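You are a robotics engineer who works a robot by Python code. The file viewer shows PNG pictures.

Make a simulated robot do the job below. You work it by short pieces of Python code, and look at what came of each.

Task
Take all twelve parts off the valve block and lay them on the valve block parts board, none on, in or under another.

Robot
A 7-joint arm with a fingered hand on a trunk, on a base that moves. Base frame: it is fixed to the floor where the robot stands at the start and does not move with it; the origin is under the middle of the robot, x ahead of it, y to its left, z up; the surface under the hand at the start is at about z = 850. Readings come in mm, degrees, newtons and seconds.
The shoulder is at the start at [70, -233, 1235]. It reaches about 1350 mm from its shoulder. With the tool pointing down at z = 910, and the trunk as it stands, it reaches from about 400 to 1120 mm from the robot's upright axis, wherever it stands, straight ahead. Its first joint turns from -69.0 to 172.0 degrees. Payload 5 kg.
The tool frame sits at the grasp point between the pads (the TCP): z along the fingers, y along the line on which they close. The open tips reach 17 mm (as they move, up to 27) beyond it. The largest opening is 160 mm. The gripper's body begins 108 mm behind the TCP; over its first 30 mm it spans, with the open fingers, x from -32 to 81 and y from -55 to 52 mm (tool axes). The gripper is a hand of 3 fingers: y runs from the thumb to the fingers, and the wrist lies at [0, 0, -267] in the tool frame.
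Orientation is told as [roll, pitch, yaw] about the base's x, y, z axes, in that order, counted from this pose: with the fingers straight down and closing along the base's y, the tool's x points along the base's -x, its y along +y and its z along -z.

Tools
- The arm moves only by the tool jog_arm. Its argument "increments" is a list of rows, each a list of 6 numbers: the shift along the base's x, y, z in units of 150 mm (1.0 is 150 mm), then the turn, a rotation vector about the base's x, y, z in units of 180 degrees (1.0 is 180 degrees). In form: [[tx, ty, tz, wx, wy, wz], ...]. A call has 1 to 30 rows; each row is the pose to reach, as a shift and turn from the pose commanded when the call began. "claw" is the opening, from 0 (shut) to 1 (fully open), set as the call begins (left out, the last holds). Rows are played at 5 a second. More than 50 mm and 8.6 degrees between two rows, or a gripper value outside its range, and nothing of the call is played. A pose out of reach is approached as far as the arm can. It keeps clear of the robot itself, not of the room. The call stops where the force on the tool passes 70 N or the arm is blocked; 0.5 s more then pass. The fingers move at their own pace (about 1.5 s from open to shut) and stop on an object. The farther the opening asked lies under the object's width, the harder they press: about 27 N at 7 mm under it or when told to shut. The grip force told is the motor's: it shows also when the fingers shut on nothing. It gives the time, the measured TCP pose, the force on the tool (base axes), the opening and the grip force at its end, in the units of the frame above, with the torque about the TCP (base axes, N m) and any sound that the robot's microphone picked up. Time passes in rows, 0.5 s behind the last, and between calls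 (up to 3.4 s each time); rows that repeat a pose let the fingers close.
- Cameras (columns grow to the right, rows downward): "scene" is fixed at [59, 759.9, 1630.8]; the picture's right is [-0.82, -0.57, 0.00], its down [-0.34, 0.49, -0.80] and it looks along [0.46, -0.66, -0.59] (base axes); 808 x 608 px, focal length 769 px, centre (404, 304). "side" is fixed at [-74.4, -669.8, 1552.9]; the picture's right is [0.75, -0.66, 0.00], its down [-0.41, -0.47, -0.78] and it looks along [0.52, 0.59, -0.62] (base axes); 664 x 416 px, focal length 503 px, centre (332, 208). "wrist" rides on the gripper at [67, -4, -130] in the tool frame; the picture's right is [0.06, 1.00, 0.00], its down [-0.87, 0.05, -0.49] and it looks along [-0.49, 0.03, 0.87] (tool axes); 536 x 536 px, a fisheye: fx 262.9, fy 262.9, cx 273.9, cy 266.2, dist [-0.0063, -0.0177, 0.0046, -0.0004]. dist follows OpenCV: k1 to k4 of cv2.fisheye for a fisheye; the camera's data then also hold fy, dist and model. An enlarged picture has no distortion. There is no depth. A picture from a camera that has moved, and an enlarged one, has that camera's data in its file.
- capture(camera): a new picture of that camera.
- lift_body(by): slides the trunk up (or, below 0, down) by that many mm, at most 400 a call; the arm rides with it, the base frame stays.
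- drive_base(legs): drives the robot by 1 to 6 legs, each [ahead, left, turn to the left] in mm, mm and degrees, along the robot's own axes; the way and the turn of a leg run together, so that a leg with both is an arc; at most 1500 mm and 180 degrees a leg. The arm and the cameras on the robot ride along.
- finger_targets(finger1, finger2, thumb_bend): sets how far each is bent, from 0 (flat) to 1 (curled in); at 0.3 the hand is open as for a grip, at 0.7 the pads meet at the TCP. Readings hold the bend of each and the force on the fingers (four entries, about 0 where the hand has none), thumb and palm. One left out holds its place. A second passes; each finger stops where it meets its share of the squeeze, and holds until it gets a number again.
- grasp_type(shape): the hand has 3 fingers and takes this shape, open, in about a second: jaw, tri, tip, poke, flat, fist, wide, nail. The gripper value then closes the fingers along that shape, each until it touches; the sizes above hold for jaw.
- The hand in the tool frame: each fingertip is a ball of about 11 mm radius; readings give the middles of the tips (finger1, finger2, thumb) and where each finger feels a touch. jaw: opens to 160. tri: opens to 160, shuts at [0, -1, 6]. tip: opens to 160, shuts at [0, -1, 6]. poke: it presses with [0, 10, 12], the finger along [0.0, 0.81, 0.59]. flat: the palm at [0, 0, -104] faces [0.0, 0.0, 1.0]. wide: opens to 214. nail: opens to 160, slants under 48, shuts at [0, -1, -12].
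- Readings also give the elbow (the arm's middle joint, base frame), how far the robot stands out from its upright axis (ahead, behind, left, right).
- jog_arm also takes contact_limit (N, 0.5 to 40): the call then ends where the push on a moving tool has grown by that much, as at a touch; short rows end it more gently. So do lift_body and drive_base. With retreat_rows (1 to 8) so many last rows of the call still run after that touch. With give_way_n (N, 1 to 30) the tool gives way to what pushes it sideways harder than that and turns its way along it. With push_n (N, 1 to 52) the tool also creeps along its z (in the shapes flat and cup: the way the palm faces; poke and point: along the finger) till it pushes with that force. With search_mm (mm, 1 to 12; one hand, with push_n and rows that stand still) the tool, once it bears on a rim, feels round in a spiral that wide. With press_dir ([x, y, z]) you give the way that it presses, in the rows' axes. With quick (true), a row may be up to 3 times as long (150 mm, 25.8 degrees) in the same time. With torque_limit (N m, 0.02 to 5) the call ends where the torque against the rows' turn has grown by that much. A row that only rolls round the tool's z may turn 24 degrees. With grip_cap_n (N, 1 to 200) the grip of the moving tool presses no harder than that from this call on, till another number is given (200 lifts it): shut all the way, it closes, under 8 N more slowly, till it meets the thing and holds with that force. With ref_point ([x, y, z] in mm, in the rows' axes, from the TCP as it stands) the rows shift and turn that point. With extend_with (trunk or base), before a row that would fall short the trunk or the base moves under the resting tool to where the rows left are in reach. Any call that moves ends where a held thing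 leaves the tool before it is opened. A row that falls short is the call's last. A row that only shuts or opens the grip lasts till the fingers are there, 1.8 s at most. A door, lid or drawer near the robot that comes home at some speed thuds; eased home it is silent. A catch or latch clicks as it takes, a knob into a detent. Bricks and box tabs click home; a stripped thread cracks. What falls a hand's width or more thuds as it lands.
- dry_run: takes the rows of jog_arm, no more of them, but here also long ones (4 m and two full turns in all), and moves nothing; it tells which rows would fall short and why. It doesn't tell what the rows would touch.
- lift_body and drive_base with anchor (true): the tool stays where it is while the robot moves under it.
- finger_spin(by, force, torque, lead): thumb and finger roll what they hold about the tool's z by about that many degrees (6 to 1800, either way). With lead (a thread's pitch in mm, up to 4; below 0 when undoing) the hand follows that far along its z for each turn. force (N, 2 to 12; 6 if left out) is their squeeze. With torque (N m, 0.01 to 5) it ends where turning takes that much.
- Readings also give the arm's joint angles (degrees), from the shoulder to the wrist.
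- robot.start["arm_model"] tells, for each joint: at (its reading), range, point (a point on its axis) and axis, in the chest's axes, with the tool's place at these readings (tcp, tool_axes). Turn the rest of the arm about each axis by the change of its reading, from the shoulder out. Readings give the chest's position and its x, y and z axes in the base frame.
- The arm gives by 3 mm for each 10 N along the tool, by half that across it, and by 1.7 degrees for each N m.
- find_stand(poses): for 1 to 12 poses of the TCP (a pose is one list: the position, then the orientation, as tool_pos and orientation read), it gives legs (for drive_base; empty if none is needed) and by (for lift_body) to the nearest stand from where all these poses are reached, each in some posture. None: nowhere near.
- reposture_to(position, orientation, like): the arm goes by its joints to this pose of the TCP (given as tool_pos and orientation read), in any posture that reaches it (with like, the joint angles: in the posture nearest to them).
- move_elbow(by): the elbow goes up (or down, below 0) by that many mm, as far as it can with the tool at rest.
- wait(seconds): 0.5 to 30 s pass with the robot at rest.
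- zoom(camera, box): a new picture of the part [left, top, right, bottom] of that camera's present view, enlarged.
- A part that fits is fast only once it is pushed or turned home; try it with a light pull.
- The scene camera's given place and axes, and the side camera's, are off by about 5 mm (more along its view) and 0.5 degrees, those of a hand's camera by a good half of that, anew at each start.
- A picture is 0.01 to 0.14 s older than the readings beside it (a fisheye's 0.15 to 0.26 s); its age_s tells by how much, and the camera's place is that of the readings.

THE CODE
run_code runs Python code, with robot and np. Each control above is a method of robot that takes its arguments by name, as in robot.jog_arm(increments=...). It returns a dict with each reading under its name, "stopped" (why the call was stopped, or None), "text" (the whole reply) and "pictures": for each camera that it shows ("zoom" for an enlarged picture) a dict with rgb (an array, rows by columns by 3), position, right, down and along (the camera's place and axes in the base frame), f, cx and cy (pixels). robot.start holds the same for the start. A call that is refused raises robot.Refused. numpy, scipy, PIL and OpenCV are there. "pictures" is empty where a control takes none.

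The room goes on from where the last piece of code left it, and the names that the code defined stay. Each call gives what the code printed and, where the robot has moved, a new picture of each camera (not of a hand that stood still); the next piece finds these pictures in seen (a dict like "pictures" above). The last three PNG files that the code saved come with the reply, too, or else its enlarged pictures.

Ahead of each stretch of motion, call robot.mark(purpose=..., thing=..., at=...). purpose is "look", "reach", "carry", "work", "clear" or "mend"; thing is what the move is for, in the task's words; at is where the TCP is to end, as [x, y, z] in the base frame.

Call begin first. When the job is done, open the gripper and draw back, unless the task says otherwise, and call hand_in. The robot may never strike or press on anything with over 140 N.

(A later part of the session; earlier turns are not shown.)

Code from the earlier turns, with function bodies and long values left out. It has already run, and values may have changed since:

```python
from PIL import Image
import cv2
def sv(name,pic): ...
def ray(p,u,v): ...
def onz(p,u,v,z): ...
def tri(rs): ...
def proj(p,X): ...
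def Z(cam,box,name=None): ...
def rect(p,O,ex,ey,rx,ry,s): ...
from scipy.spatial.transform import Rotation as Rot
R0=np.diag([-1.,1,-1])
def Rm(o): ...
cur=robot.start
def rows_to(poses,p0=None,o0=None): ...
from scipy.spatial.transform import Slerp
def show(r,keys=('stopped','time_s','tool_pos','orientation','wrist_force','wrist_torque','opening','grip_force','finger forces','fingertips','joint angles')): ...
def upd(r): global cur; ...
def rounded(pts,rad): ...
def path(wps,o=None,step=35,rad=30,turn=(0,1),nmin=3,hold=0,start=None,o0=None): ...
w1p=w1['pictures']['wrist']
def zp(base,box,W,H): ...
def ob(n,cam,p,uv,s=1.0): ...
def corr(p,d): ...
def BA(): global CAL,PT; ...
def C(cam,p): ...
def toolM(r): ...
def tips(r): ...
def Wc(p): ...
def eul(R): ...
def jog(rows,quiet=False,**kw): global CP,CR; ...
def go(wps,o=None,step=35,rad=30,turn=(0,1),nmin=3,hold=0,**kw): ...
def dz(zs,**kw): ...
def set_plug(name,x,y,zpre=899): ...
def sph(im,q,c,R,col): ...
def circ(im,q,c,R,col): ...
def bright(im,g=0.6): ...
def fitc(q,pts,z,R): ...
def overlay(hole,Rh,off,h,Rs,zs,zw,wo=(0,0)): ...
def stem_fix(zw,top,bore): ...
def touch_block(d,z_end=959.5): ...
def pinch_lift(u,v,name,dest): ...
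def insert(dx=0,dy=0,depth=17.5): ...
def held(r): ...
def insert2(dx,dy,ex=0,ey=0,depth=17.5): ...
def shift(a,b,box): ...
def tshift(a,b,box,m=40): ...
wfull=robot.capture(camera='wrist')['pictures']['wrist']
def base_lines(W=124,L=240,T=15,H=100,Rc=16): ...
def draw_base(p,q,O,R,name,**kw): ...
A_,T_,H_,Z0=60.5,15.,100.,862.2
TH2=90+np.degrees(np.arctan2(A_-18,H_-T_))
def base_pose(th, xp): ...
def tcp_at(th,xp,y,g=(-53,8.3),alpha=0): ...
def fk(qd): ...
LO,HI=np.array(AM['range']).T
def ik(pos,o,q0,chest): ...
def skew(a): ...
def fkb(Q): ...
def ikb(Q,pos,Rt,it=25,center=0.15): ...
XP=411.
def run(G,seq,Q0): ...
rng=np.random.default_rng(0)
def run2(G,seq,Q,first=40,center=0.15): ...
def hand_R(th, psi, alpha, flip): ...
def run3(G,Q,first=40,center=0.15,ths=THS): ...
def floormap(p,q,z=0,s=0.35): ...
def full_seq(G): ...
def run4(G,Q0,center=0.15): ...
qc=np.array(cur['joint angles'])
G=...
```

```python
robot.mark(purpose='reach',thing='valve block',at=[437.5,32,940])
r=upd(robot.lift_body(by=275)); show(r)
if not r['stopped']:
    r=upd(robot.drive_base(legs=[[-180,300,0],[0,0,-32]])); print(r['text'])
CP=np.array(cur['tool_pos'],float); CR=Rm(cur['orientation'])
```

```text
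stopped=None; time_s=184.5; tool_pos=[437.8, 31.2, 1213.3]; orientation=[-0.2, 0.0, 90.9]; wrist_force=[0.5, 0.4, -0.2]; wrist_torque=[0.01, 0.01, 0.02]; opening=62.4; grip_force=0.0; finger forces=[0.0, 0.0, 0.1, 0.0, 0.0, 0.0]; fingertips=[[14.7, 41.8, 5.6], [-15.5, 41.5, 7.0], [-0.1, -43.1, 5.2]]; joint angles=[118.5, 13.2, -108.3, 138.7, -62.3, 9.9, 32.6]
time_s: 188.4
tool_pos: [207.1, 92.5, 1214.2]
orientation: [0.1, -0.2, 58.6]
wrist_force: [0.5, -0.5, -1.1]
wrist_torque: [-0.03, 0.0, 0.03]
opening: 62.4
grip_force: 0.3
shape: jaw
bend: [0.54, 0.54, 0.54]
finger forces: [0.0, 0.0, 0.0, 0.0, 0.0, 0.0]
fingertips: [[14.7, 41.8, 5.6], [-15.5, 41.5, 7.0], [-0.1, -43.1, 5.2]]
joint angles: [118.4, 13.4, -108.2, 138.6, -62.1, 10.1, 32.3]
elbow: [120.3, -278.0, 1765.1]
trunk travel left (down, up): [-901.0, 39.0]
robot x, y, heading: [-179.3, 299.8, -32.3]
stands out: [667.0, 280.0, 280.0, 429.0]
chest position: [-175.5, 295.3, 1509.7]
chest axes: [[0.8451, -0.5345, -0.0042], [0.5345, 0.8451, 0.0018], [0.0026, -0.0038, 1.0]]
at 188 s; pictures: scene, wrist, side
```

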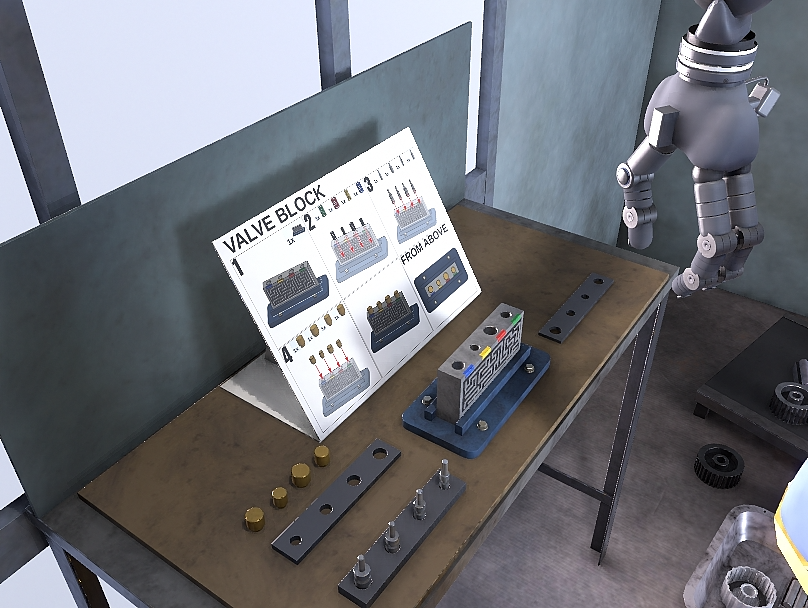

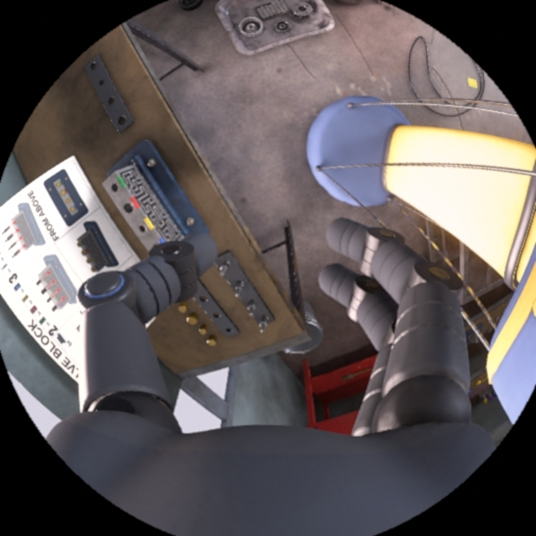

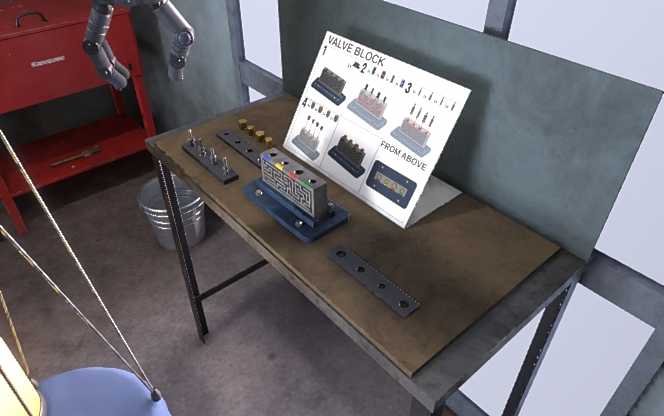

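```python
PSI,ALP=15,-1
def HR(th,psi=None,alpha=None): return hand_R(th,PSI if psi is None else psi,ALP if alpha is None else alpha,0)[0]@R0   # orientation matrix as in CR
def rowsR(poses,p0=None,r0=None):
    p0=CP if p0 is None else p0; r0=CR if r0 is None else r0
    return [list(map(float,np.r_[(np.array(p,float)-p0)/150,Rot.from_matrix(R@r0.T).as_rotvec(degrees=True)/180])) for p,R in poses]
Gs=np.array([[-180,300,-32,275,PSI,ALP]],float)
seqp=[(np.array([437,32,1010.]),Rm([0,0,91]))]+[(p,Rt[0]@R0) for p,Rt in full_seq(Gs)]
print(robot.dry_run(increments=rowsR(seqp))['text'])
REF={'scene':Z('scene',[380,280,580,470],'a.png'),'side':Z('side',[215,135,385,262],'b.png'),'sfull':robot.capture(camera='scene')['pictures']['scene'],'dfull':robot.capture(camera='side')['pictures']['side']}
Z('side',[0,0,170,190],'c.png')
```

```text
every row is in reach
fingertips at the last pose, as now bent (base frame): [[443.0, 22.0, 987.0], [448.0, 51.0, 993.0], [517.0, 36.0, 945.0]]
at 188 s; pictures: scene, wrist, side, a.png, b.png, c.png
```

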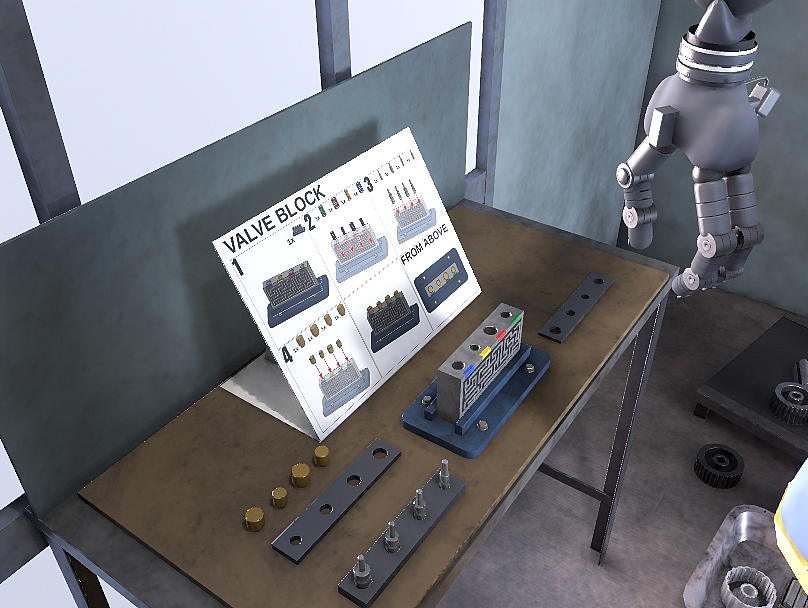

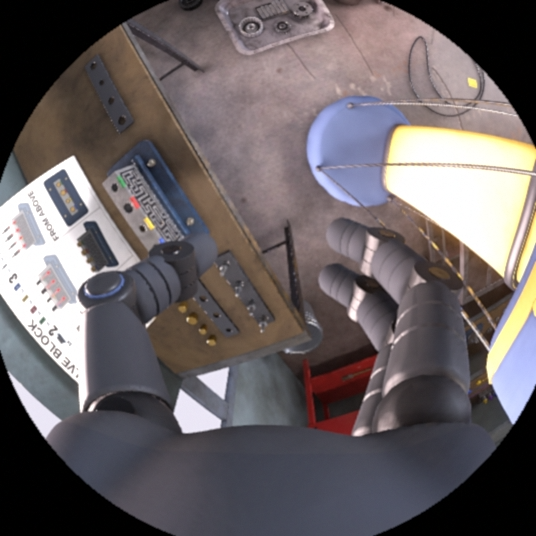

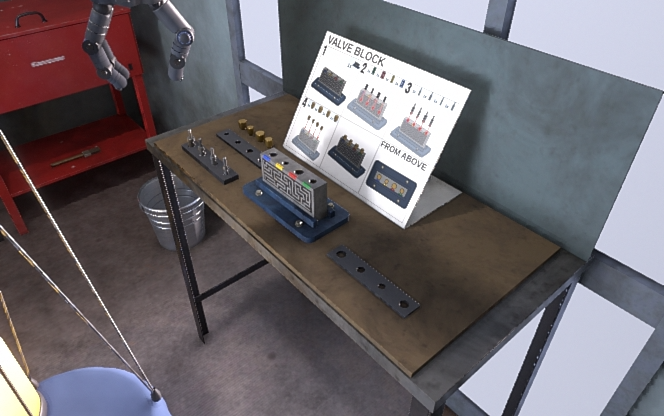

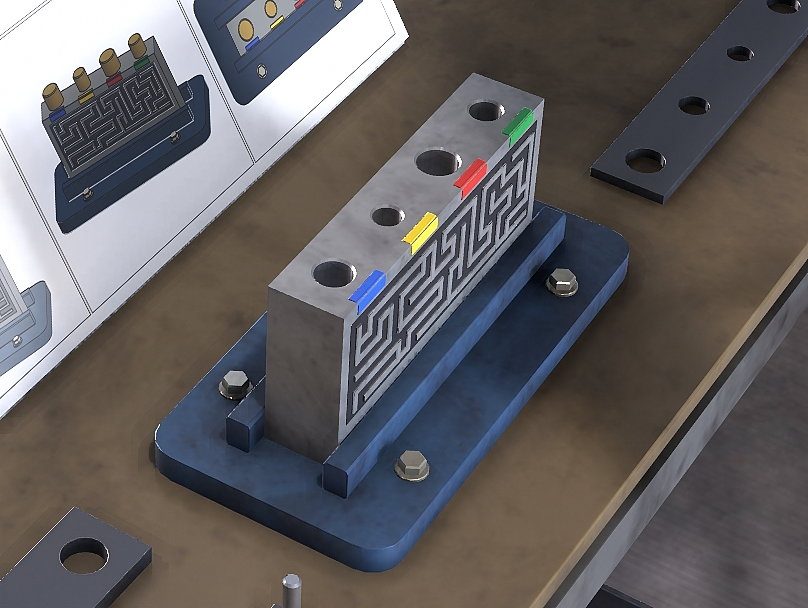

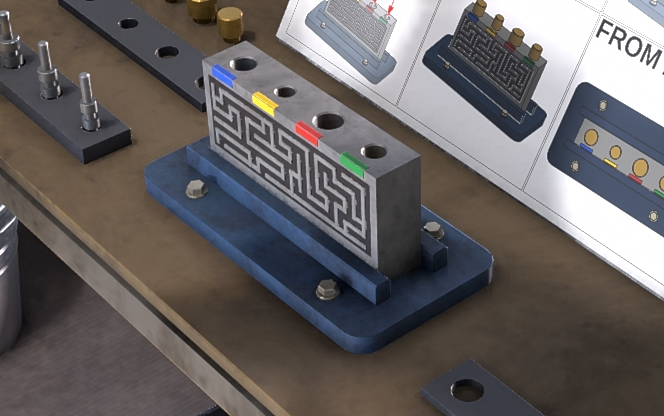

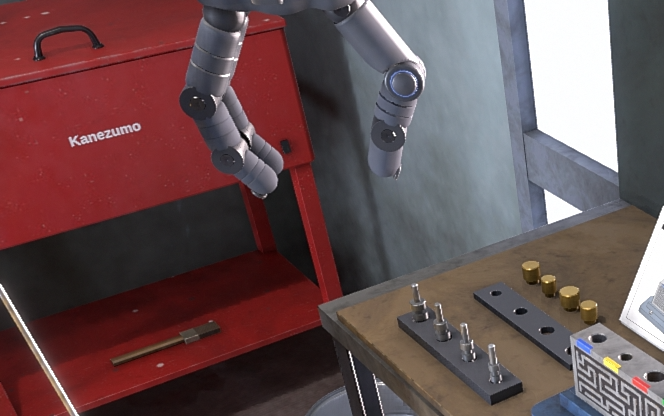

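```python
r=go([[400,42,1080],[437.5,33,1020],[437.5,33,995]],o=[0,0,90.8],step=36,rad=50,claw=64/160)
zw=Z('wrist',[200,60,360,340],'a.png'); q=Wc(zw)
print(proj(q,[[436.5+18,120.8,965],[436.5-18,120.3,965],[439+18,-54.3,965],[439-18,-54.3,965]]))
```

```text
stopped=None; time_s=191.6; tool_pos=[437.8, 33.3, 994.7]; orientation=[0.1, -0.1, 91.0]; wrist_force=[0.1, -0.8, 0.1]; wrist_torque=[-0.01, -0.03, -0.02]; opening=63.6; grip_force=0.0; finger forces=[0.0, 0.1, 0.0, 0.1, 0.0, 0.1]; fingertips=[[14.7, 41.8, 5.6], [-15.2, 42.7, 7.0], [0.0, -44.3, 4.8]]; joint angles=[101.6, 4.0, -125.5, 101.6, -54.1, 4.8, -27.8]
   cmd [437.5  33.  995. ] [-0.   0.  90.8]
[[211.3 517.7]
 [275.1 520.8]
 [215.3 136.7]
 [319.3 146.4]]
at 192 s; pictures: scene, wrist, side, a.png
```

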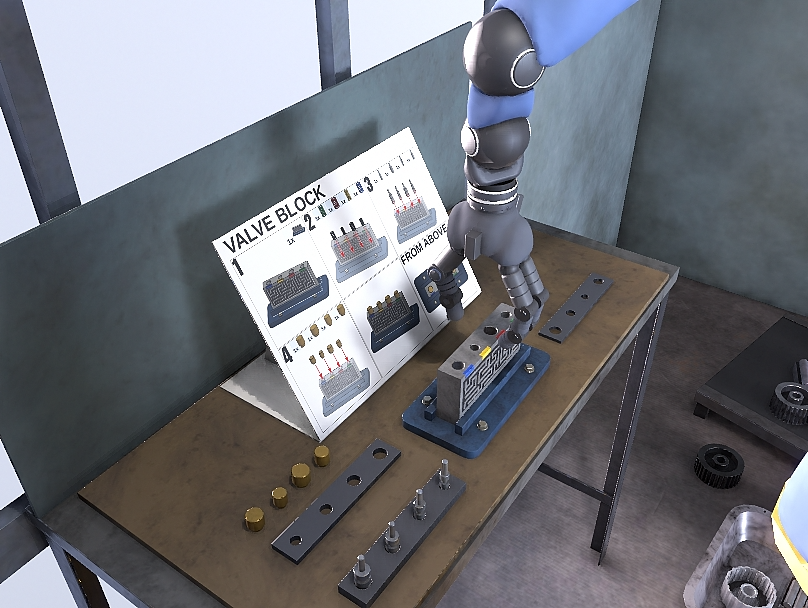

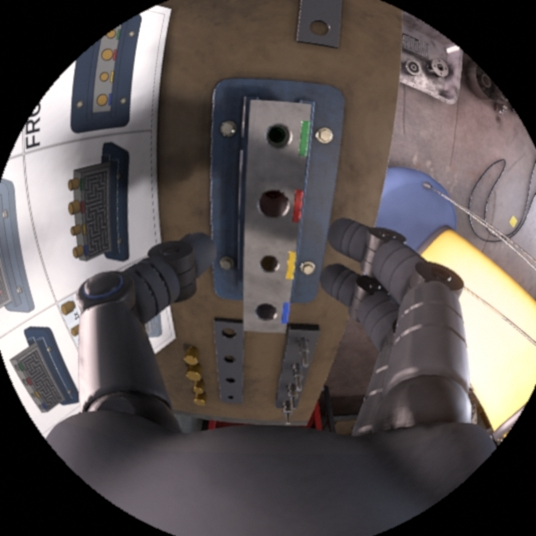

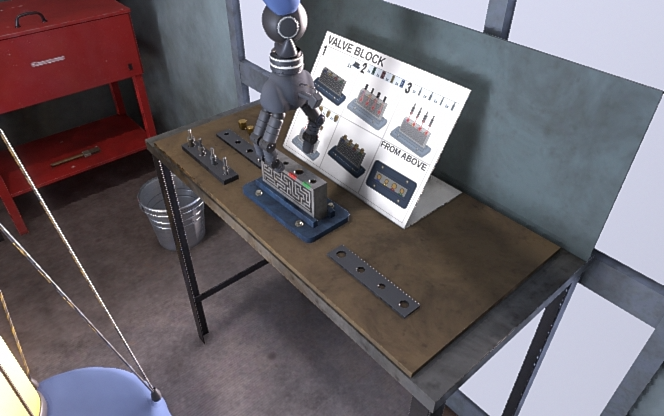

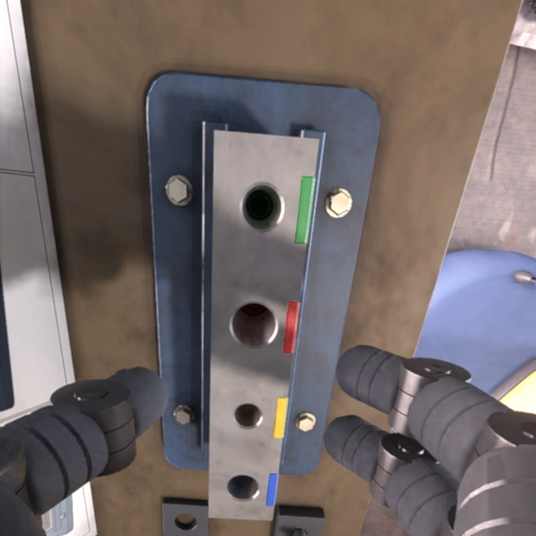

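```python
SB={'rackA':(270,520,320,565),'rackC':(575,268,620,305),'sheet':(235,185,330,255)}
def board_shift():
    s1=robot.capture(camera='scene')['pictures']['scene']['rgb']
    return {n:tshift(REF['sfull']['rgb'],s1,b,m=20) for n,b in SB.items()}
r=go([[437.6,32,925]],step=22)
r=dz([0]*4,claw=0,grip_cap_n=200)
robot.mark(purpose='carry',thing='valve block',at=[348,32,930])
r=jog([[-x/150,0,z/150,0,0,0] for x,z in ((0,2),(2,4),(5,5.5),(9,6),(13,6),(17,6),(21,6),(25,6))])
print(board_shift()); Z('scene',[380,280,580,470],'a.png')
```

```text
stopped=None; time_s=193.1; tool_pos=[438.1, 36.7, 923.0]; orientation=[0.1, -0.1, 91.0]; wrist_force=[0.2, -0.9, 0.6]; wrist_torque=[0.0, 0.01, 0.02]; opening=63.6; grip_force=0.1; finger forces=[0.1, 0.1, 0.0, 0.1, 0.1, 0.1]; fingertips=[[14.7, 41.8, 5.6], [-15.2, 42.7, 7.0], [0.0, -44.3, 4.8]]; joint angles=[96.1, 2.5, -128.3, 97.5, -51.6, 1.3, -29.9]
   cmd [437.6  32.  925. ] [-0.   0.  90.8]
stopped=None; time_s=195.6; tool_pos=[438.1, 35.1, 924.6]; orientation=[0.1, -0.1, 91.0]; wrist_force=[0.9, 0.8, 0.5]; wrist_torque=[0.02, 0.01, 0.03]; opening=31.2; grip_force=26.9; finger forces=[11.1, 12.8, 0.1, 0.0, 24.9, 0.0]; fingertips=[[15.0, 25.1, 5.6], [-14.8, 25.4, 6.0], [-0.1, -26.4, 3.9]]; joint angles=[96.1, 2.6, -128.3, 97.5, -51.6, 1.3, -30.0]
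   > touch: [[14.7, 18.0, 6.4], [-15.8, 18.4, 5.8], [-0.4, -18.4, 3.3]]
   cmd [437.6  32.  925. ] [-0.   0.  90.8]
stopped=None; time_s=197.7; tool_pos=[413.9, 33.5, 926.7]; orientation=[0.1, -0.1, 91.0]; wrist_force=[8.1, -1.1, -13.7]; wrist_torque=[-0.02, 0.1, 0.0]; opening=28.2; grip_force=26.9; finger forces=[9.0, 10.0, 0.0, 0.0, 27.9, 0.1]; fingertips=[[15.6, 21.7, 4.7], [-15.6, 22.2, 5.7], [0.4, -30.8, 5.6]]; joint angles=[93.8, 5.4, -125.4, 100.5, -54.9, -2.4, -30.1]
   > touch: [[14.5, 14.0, 5.4], [-15.1, 14.0, 5.8], [0.0, -22.0, 5.3]]
   cmd [412.6  32.  931. ] [-0.   0.  90.8]
{'rackA': (0.34, 0.29, 0.92), 'rackC': (-0.36, 0.04, 0.8), 'sheet': (0.28, 0.09, 0.96)}
at 198 s; pictures: scene, wrist, side, a.png
```

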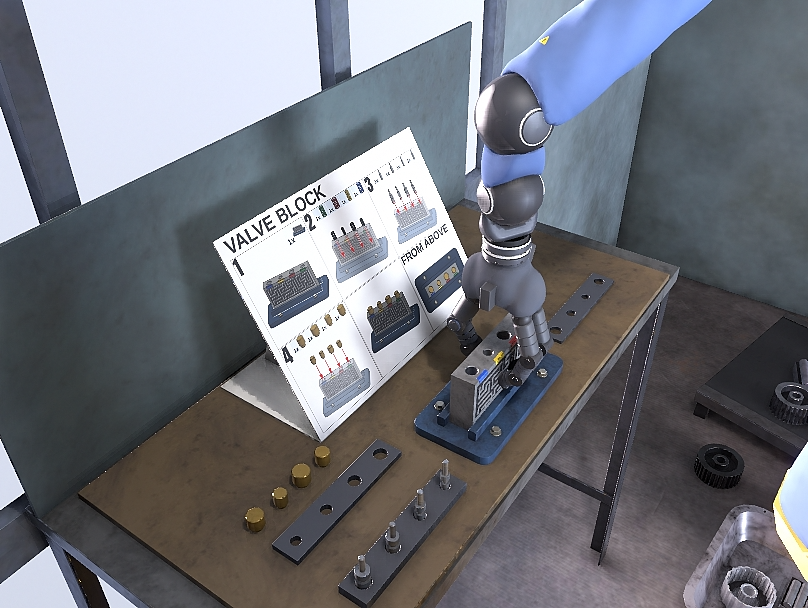

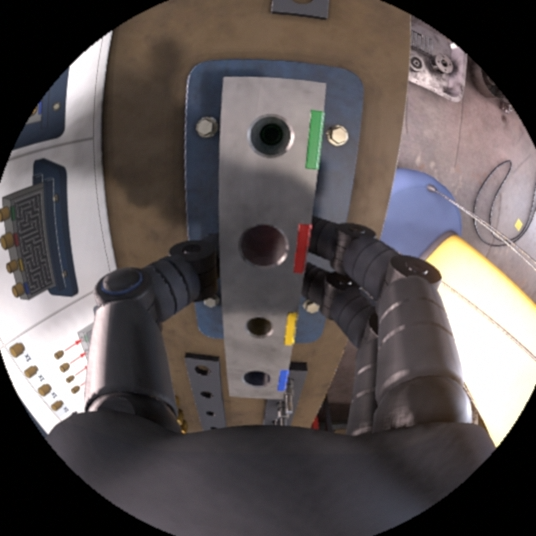

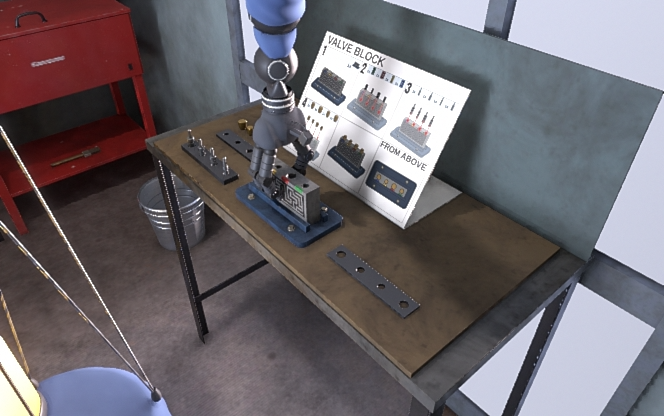

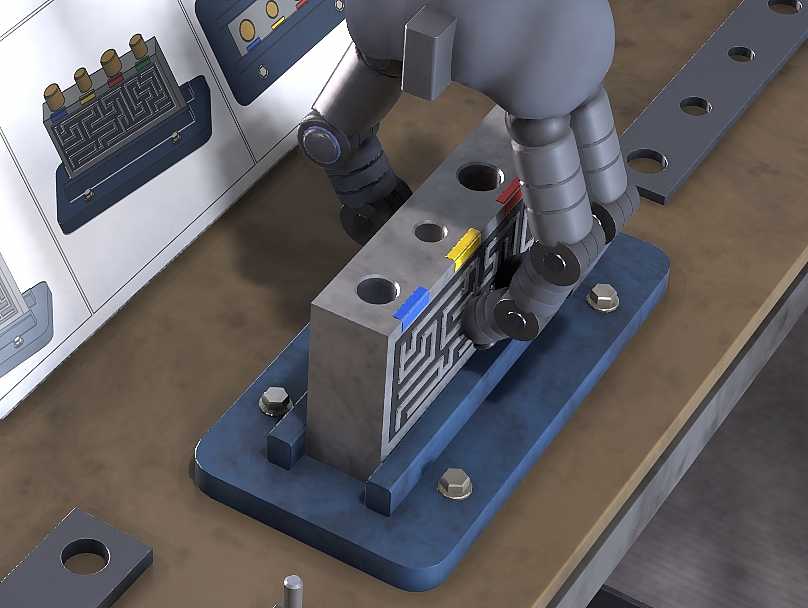

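```python
r=jog([[-x/150,0,-z/150,0,0,0] for x,z in ((3,2),(7,4),(12,5),(17,5),(22,5),(27,5),(31,5),(34,5))])
print(board_shift()); Z('scene',[380,280,580,470],'a.png')
```

```text
stopped=None; time_s=199.7; tool_pos=[384.1, 33.5, 926.5]; orientation=[-0.4, -0.2, 90.9]; wrist_force=[16.6, 0.6, -1.9]; wrist_torque=[-0.02, -0.15, 0.04]; opening=29.4; grip_force=27.1; finger forces=[7.4, 8.5, 0.0, 0.0, 33.8, 0.0]; fingertips=[[14.2, 19.2, 4.9], [-14.6, 20.3, 6.2], [0.4, -32.0, 6.0]]; joint angles=[93.8, 7.2, -125.6, 104.8, -54.8, -5.5, -28.3]
   > touch: [[14.7, 12.2, 4.9], [-14.1, 12.6, 6.6], [0.6, -23.9, 5.5]]
   cmd [378.6  32.  926. ] [-0.   0.  90.8]
{'rackA': (1.01, 0.67, 0.88), 'rackC': (0.32, 0.18, 0.81), 'sheet': (1.08, 0.31, 0.96)}
at 200 s; pictures: scene, wrist, side, a.png
```

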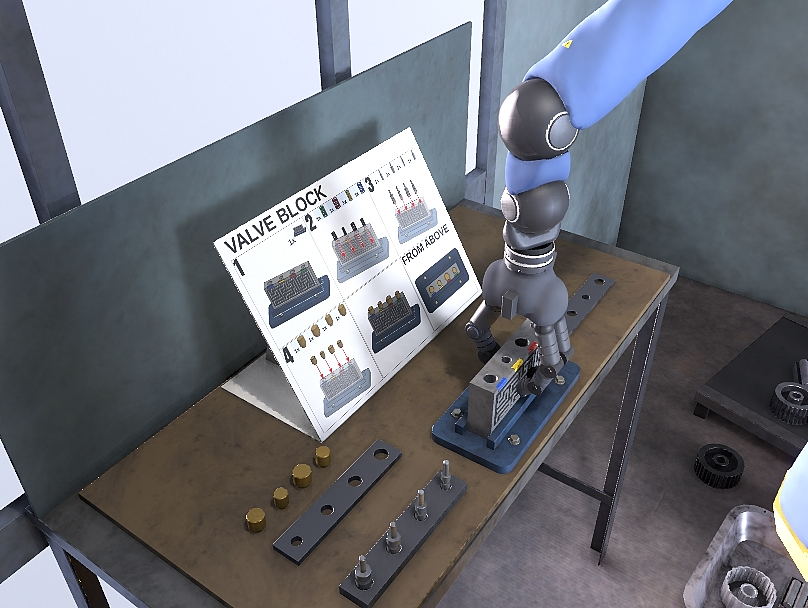

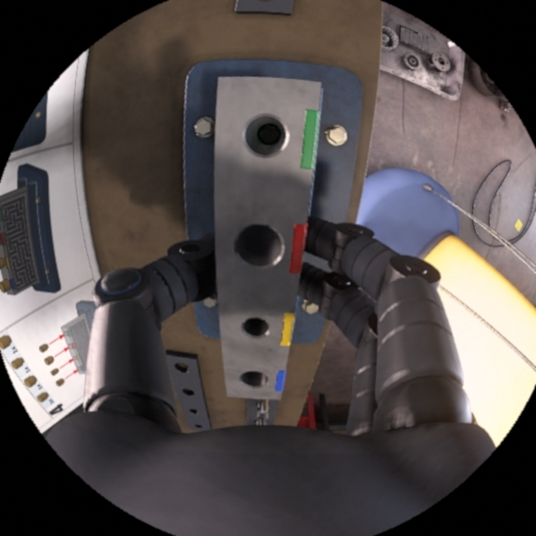

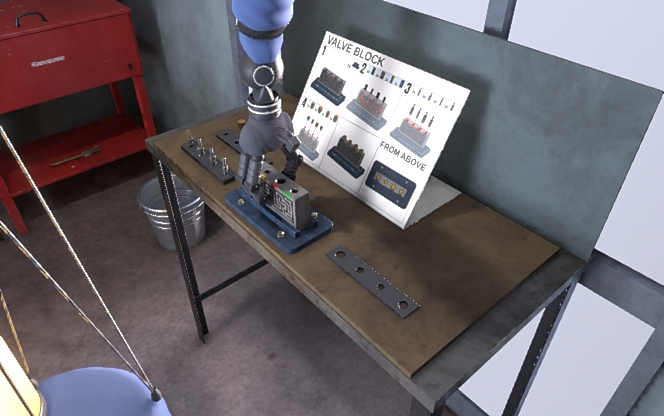

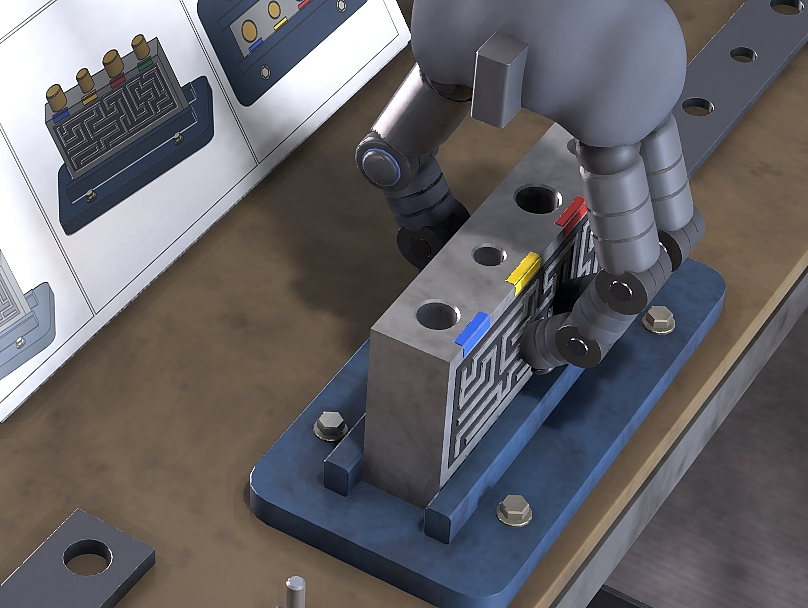

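```python
r=jog([[-x/150,0,z/150,0,0,0] for x,z in ((0,2),(2,4),(6,5.5),(11,6),(16,6),(21,6),(26,6),(30,6),(33,6),(35,6),(35,6),(35,6))])
print(board_shift())
zs=Z('scene',[400,310,620,510]); zd=Z('side',[195,155,355,275])
def show_base(O,R,zs=None,zd=None,**kw):
    if zs is not None: draw_base(zs,C('scene',zs),np.array(O)+[0,0,3.6],R,'a.png',W=121,L=242,**kw)
    if zd is not None: draw_base(zd,C('side',zd),np.array(O)+[0,0,3.6],R,'b.png',W=121,L=242,**kw)
show_base([351,33,Z0],Rm([0,0,0.8]),zs,zd)
```

```text
stopped=None; time_s=202.2; tool_pos=[345.4, 31.7, 928.3]; orientation=[0.2, -0.1, 90.9]; wrist_force=[9.8, 0.4, -15.0]; wrist_torque=[0.0, 0.08, -0.05]; opening=29.2; grip_force=26.7; finger forces=[8.5, 9.0, 0.0, 0.0, 28.6, 0.0]; fingertips=[[15.3, 21.3, 5.3], [-14.6, 20.3, 6.2], [0.4, -32.0, 6.0]]; joint angles=[93.8, 8.9, -125.8, 109.4, -55.4, -7.7, -26.1]
   > touch: [[15.1, 13.2, 4.6], [-14.8, 12.0, 5.7], [0.0, -22.8, 5.3]]
   cmd [343.6  32.  932. ] [-0.   0.  90.8]
{'rackA': (2.2, 1.81, 0.92), 'rackC': (15.31, -15.36, 0.42), 'sheet': (2.29, 0.78, 0.95)}
at 202 s; pictures: scene, wrist, side, a.png, b.png
```

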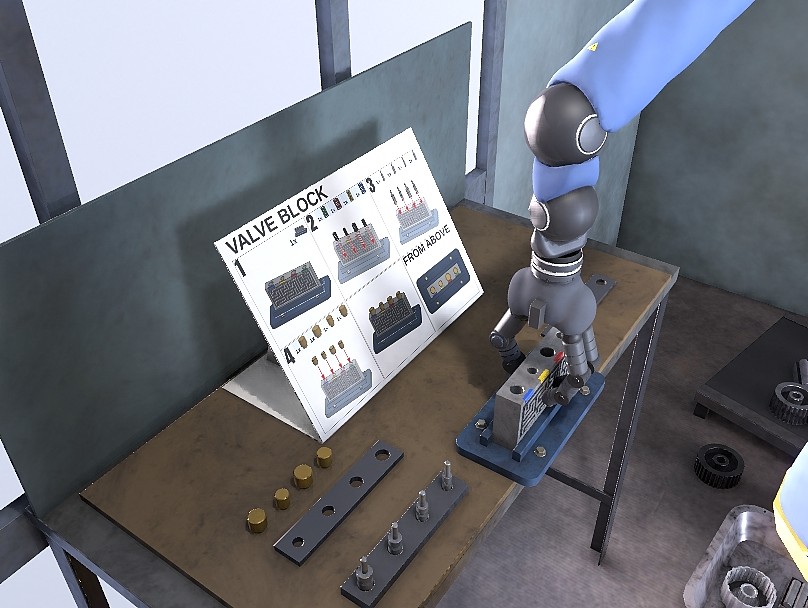

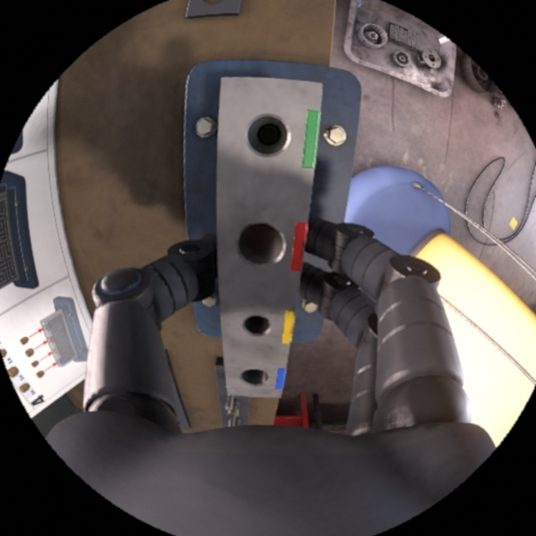

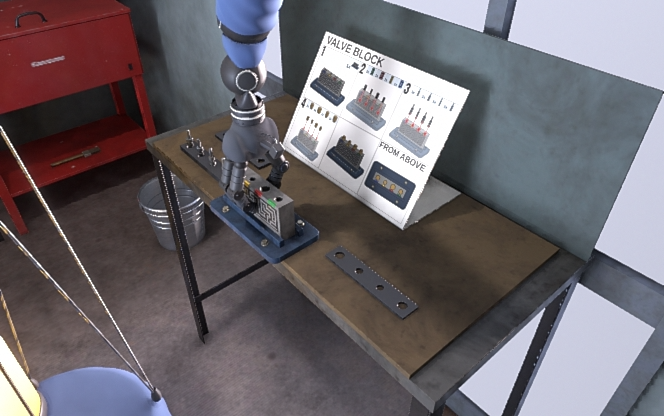

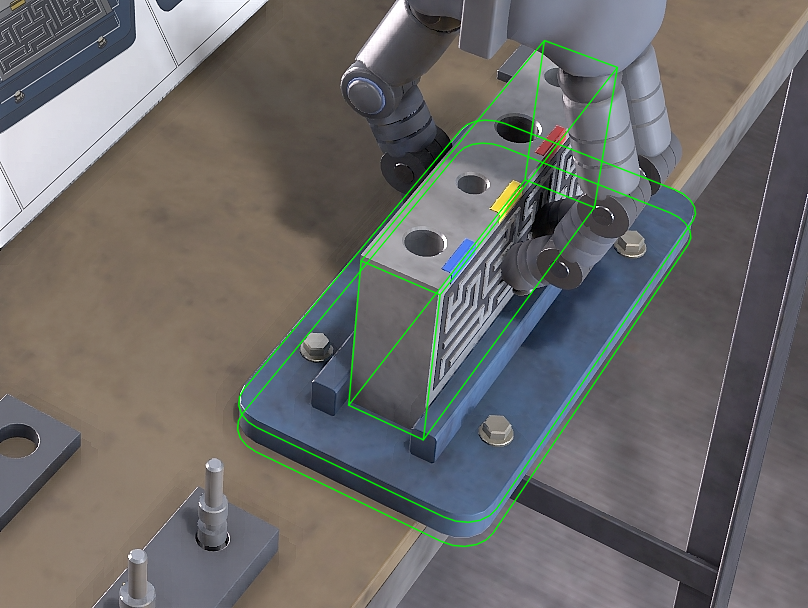

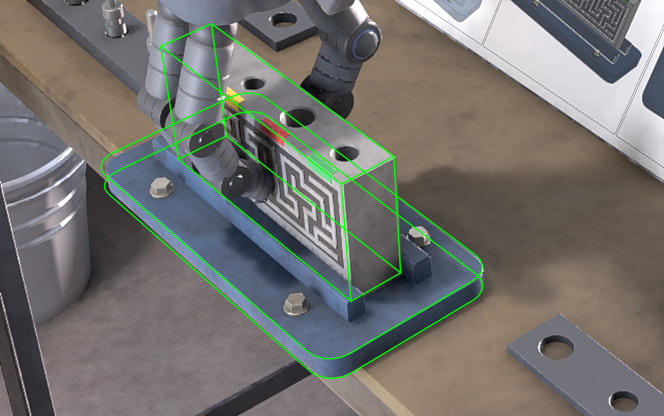

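```python
r=jog([[-x/150,0,z/150,0,0,0] for x,z in ((2,0),(4,0),(5.5,0),(5.5,0),(4,-2),(1,-5),(-0.5,-6))])
robot.mark(purpose='clear',thing='valve block',at=[345,32,1000])
r=go([[346,32,1000]],step=22,nmin=5,claw=56/160)
SB.pop('rackC'); print(board_shift())
zs=Z('scene',[400,310,620,510]); zd=Z('side',[195,155,355,275]); zw=Z('wrist',[190,40,380,340],'c.png')
show_base([346.5,31,Z0],Rm([0,0,0.8]),zs,zd)
```

```text
stopped=None; time_s=204.1; tool_pos=[342.7, 32.7, 927.5]; orientation=[0.3, -0.1, 90.9]; wrist_force=[-0.6, -1.9, 0.2]; wrist_torque=[0.01, 0.07, -0.06]; opening=29.7; grip_force=26.7; finger forces=[12.2, 12.9, 0.1, 0.0, 25.9, 0.0]; fingertips=[[15.0, 22.7, 4.0], [-15.0, 22.1, 6.0], [-0.9, -30.0, 6.2]]; joint angles=[94.2, 8.7, -126.1, 109.6, -55.1, -7.2, -25.9]
   > touch: [[15.7, 15.1, 4.6], [-15.3, 13.7, 5.1], [0.6, -21.1, 6.3]]
   cmd [344.1  32.  926. ] [-0.   0.  90.8]
stopped=None; time_s=205.7; tool_pos=[345.7, 33.9, 1003.7]; orientation=[0.1, -0.1, 91.1]; wrist_force=[-0.3, 0.2, 0.5]; wrist_torque=[0.01, -0.01, -0.02]; opening=55.8; grip_force=0.1; finger forces=[0.0, 0.0, 0.0, 0.0, 0.0, 0.0]; fingertips=[[14.8, 38.4, 7.2], [-14.8, 38.1, 5.2], [0.4, -40.3, 5.3]]; joint angles=[99.7, 10.0, -122.8, 113.6, -57.8, -3.1, -23.3]
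   cmd [ 346.   32. 1000.] [-0.   0.  90.8]
{'rackA': (2.76, 1.72, 0.92), 'sheet': (2.6, 0.93, 0.93)}
at 206 s; pictures: scene, wrist, side, c.png, a.png, b.png
```

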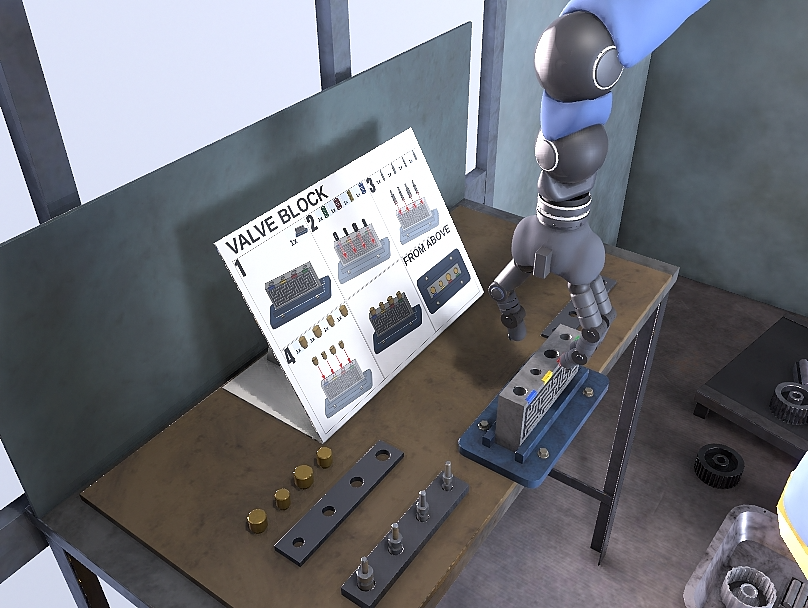

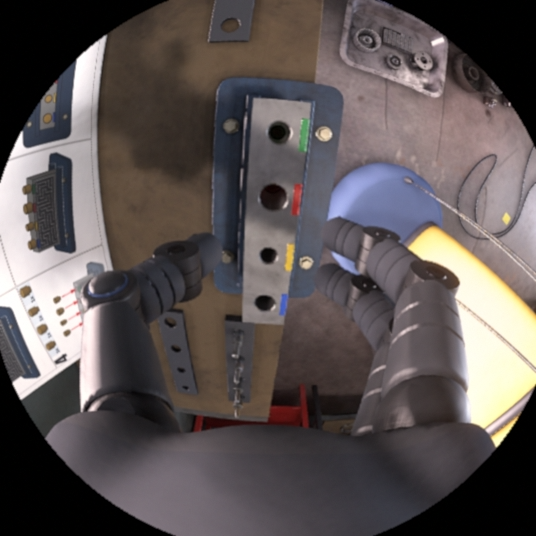

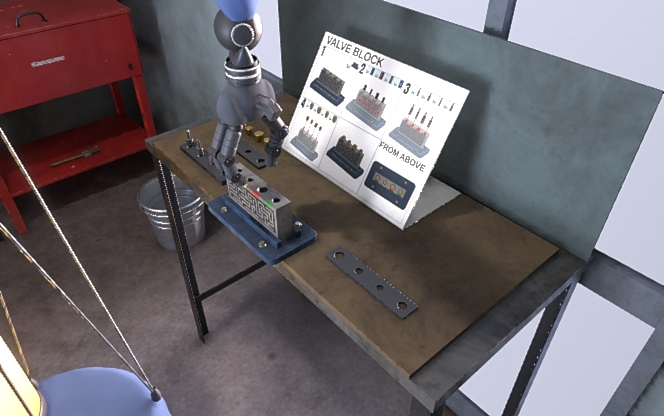

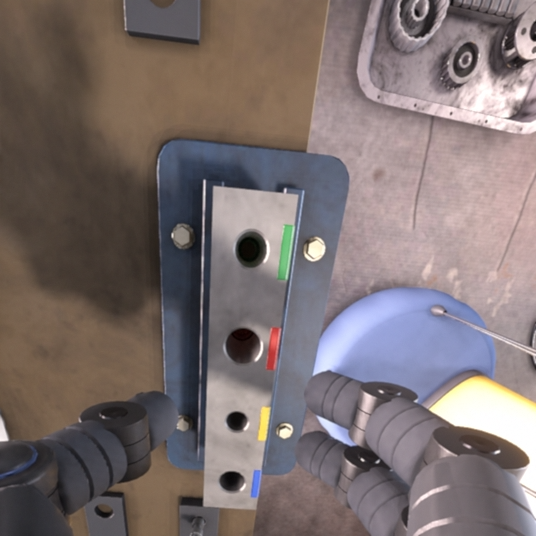

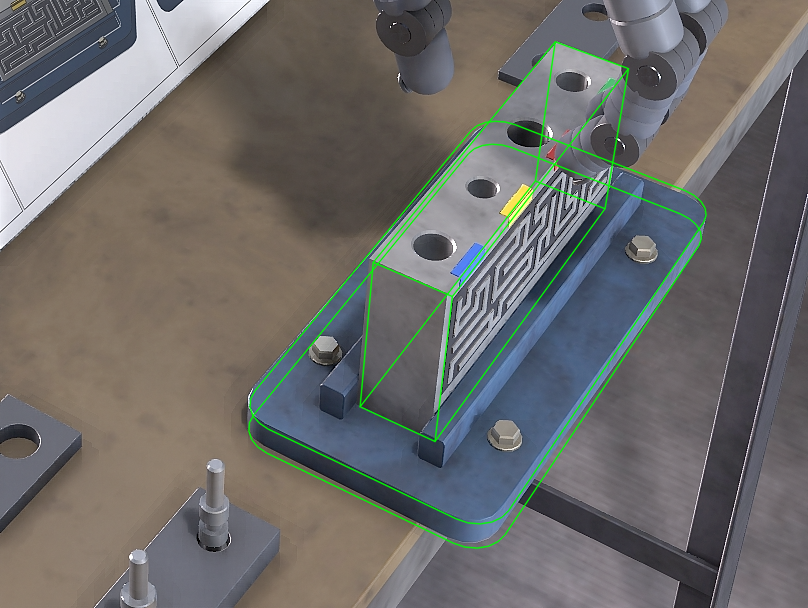

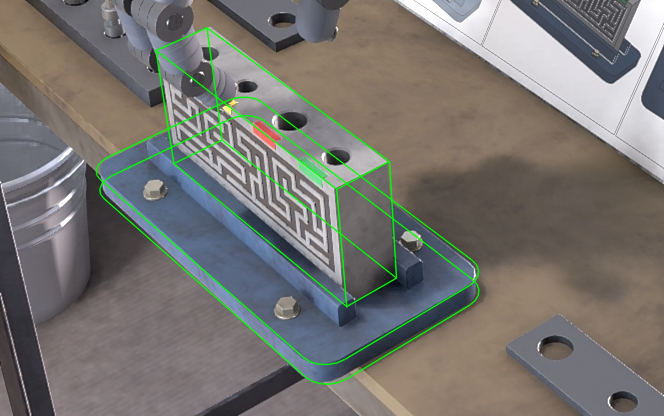

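```python
q=Wc(zw); zt=Z0+2-3.5*0   # wrist model reads about 2 mm high
print('rim',[onz(q,*uv,zt+15) for uv in ((348,185),(325,320),(316,370),(297,455))])
print('back',[onz(q,*uv,zt+15) for uv in ((157,170),(162,320),(165,390))])
print('board edge',[onz(q,*uv,zt) for uv in ((328,10),(308,145),(254,520))])
print('block',[onz(q,*uv,zt+100) for uv in ((213,186),(298,194),(204,506),(258,509))])
def interp_poses(keys,n):
    P=np.array([k[0] for k in keys],float); Rs=Rot.from_matrix(np.array([k[1] for k in keys]))
    d=np.r_[0,np.cumsum(np.linalg.norm(np.diff(P,axis=0),axis=1)/35+np.degrees((Rs[1:]*Rs[:-1].inv()).magnitude())/6)]
    from scipy.interpolate import PchipInterpolator
    t=np.arange(1,n+1)/n; u=(0.5*t+0.5*(3*t**2-2*t**3))*d[-1]; u=np.clip(u,0,d[-1])
    return list(zip(PchipInterpolator(d,P)(u),Slerp(d,Rs)(u).as_matrix()))
YG=30.; YAW=0.6
def HR(th,psi=None,alpha=None): return Rm([0,0,YAW])@hand_R(th,PSI if psi is None else psi,ALP if alpha is None else alpha,0)[0]@R0
rv=Rot.from_matrix(HR(0)@CR.T).as_rotvec(); Rf=lambda f: Rot.from_rotvec(rv*f).as_matrix()@CR
keys=[(CP,CR),([300,27,1002],Rf(0.2)),([262,22,975],Rf(0.42)),([245,19,935],Rf(0.64)),([243,18,895],Rf(0.85)),([250,20,870],Rf(1))]
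SW=interp_poses(keys,24); rows=rowsR(SW)
print(robot.dry_run(increments=rows)['text'])
for p_,R_ in SW[::2]:
    T=R_@R0; print(np.round(p_), 'thumb',np.round(p_+T@[0,-40,5.5]),'finger',np.round(p_+T@[15,38,6]))
```

```text
rim [array([288.8, -77. , 879.2]), array([287.2,   3.6, 879.2]), array([286.8,  42. , 879.2]), array([289.5, 122.8, 879.2])]
back [array([406.7, -75.4, 879.2]), array([407.5,  12.8, 879.2]), array([407.5,  68.2, 879.2])]
board edge [array([ 313.6, -154. ,  864.2]), array([314.8, -97.3, 864.2]), array([319.7, 219.7, 864.2])]
block [array([365. , -59.2, 964.2]), array([329.5, -59.2, 964.2]), array([365.7, 114.4, 964.2]), array([329.3, 114.3, 964.2])]
every row is in reach
fingertips at the last pose, as now bent (base frame): [[261.0, 9.0, 832.0], [252.0, 38.0, 832.0], [253.0, 23.0, 910.0]]
[ 340.   31. 1001.] thumb [380.  32. 997.] finger [303.  16. 993.]
[ 326.   30. 1002.] thumb [ 366.   31. 1001.] finger [290.  14. 991.]
[ 310.   28. 1002.] thumb [ 350.   30. 1006.] finger [275.  12. 987.]
[ 292.   26. 1001.] thumb [ 331.   28. 1010.] finger [260.  10. 980.]
[274.  24. 989.] thumb [ 311.   27. 1004.] finger [246.   7. 963.]
[260.  22. 972.] thumb [294.  25. 994.] finger [237.   5. 943.]
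[250.  20. 954.] thumb [280.  23. 981.] finger [232.   4. 920.]
[245.  19. 934.] thumb [270.  22. 965.] finger [233.   3. 898.]
[244.  18. 915.] thumb [264.  21. 950.] finger [238.   3. 877.]
[243.  18. 898.] thumb [258.  20. 935.] finger [243.   4. 859.]
[245.  18. 884.] thumb [255.  20. 923.] finger [250.   5. 846.]
[248.  20. 874.] thumb [254.  21. 914.] finger [257.   7. 836.]
at 206 s; pictures: scene, wrist, side
```

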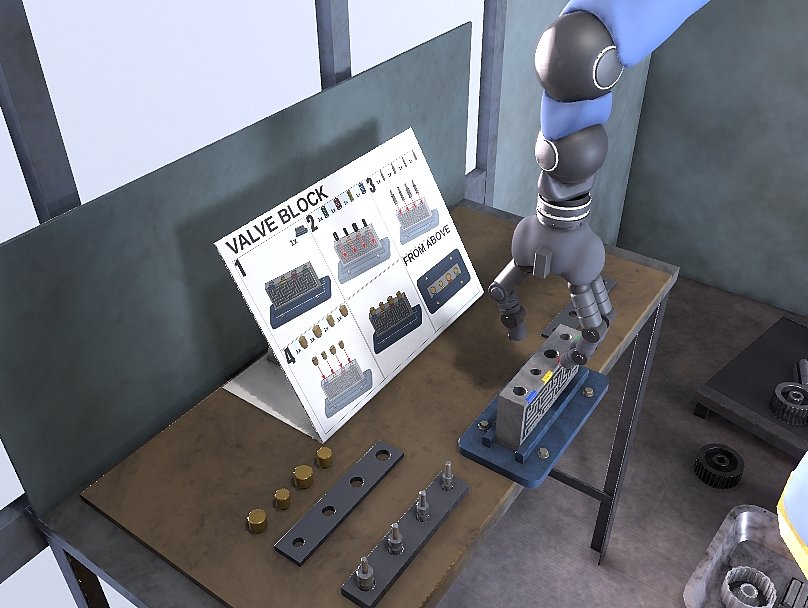

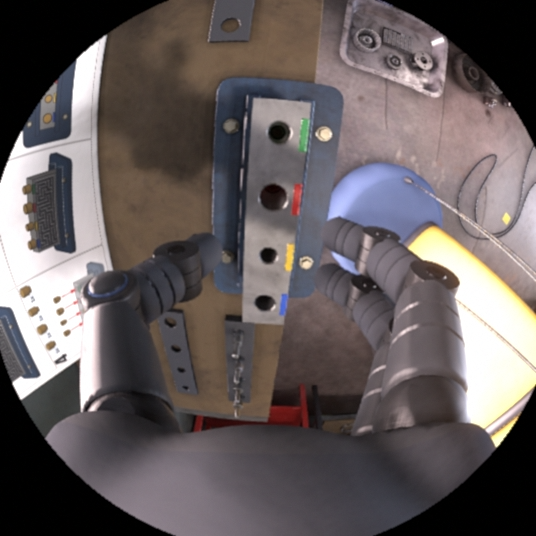

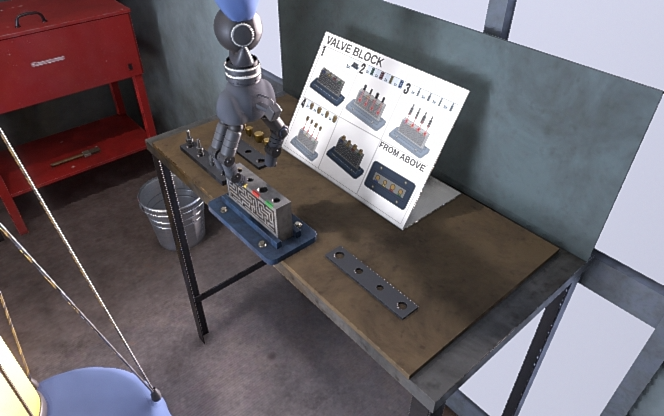

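```python
YAW=0.0; A_=60.; TH2=90+np.degrees(np.arctan2(A_-18,H_-T_)); XP=407.3
rv=Rot.from_matrix(HR(0)@CR.T).as_rotvec(); Rf=lambda f: Rot.from_rotvec(rv*f).as_matrix()@CR
keys=[(CP,CR),([300,27,1002],Rf(0.2)),([262,22,975],Rf(0.42)),([245,19,935],Rf(0.64)),([243,16,895],Rf(0.85)),([255,18,870.5],Rf(1))]
robot.mark(purpose='reach',thing='valve block',at=[295,28,870.5])
r=jog(rowsR(interp_poses(keys,24)),claw=44/160)
print(r['elbow'])
zs=Z('scene',[480,340,700,520],'a.png'); zd=Z('side',[130,170,330,300],'b.png'); zw=Z('wrist',[190,150,360,320],'c.png')
```

```text
stopped=None; time_s=210.8; tool_pos=[252.3, 19.1, 871.9]; orientation=[-90.9, 0.0, 105.3]; wrist_force=[0.1, -0.1, 0.1]; wrist_torque=[-0.01, 0.0, -0.03]; opening=45.4; grip_force=0.0; finger forces=[0.1, 0.0, 0.1, 0.0, 0.1, 0.0]; fingertips=[[15.2, 32.9, 6.1], [-15.0, 33.5, 5.9], [0.2, -34.1, 4.8]]; joint angles=[37.7, 41.1, -121.4, 103.6, 63.3, 4.6, -139.8]
   cmd [255.   18.  870.5] [-91.   0. 105.]
[-212.2, -361.7, 1157.8]
at 211 s; pictures: scene, wrist, side, a.png, b.png, c.png
```

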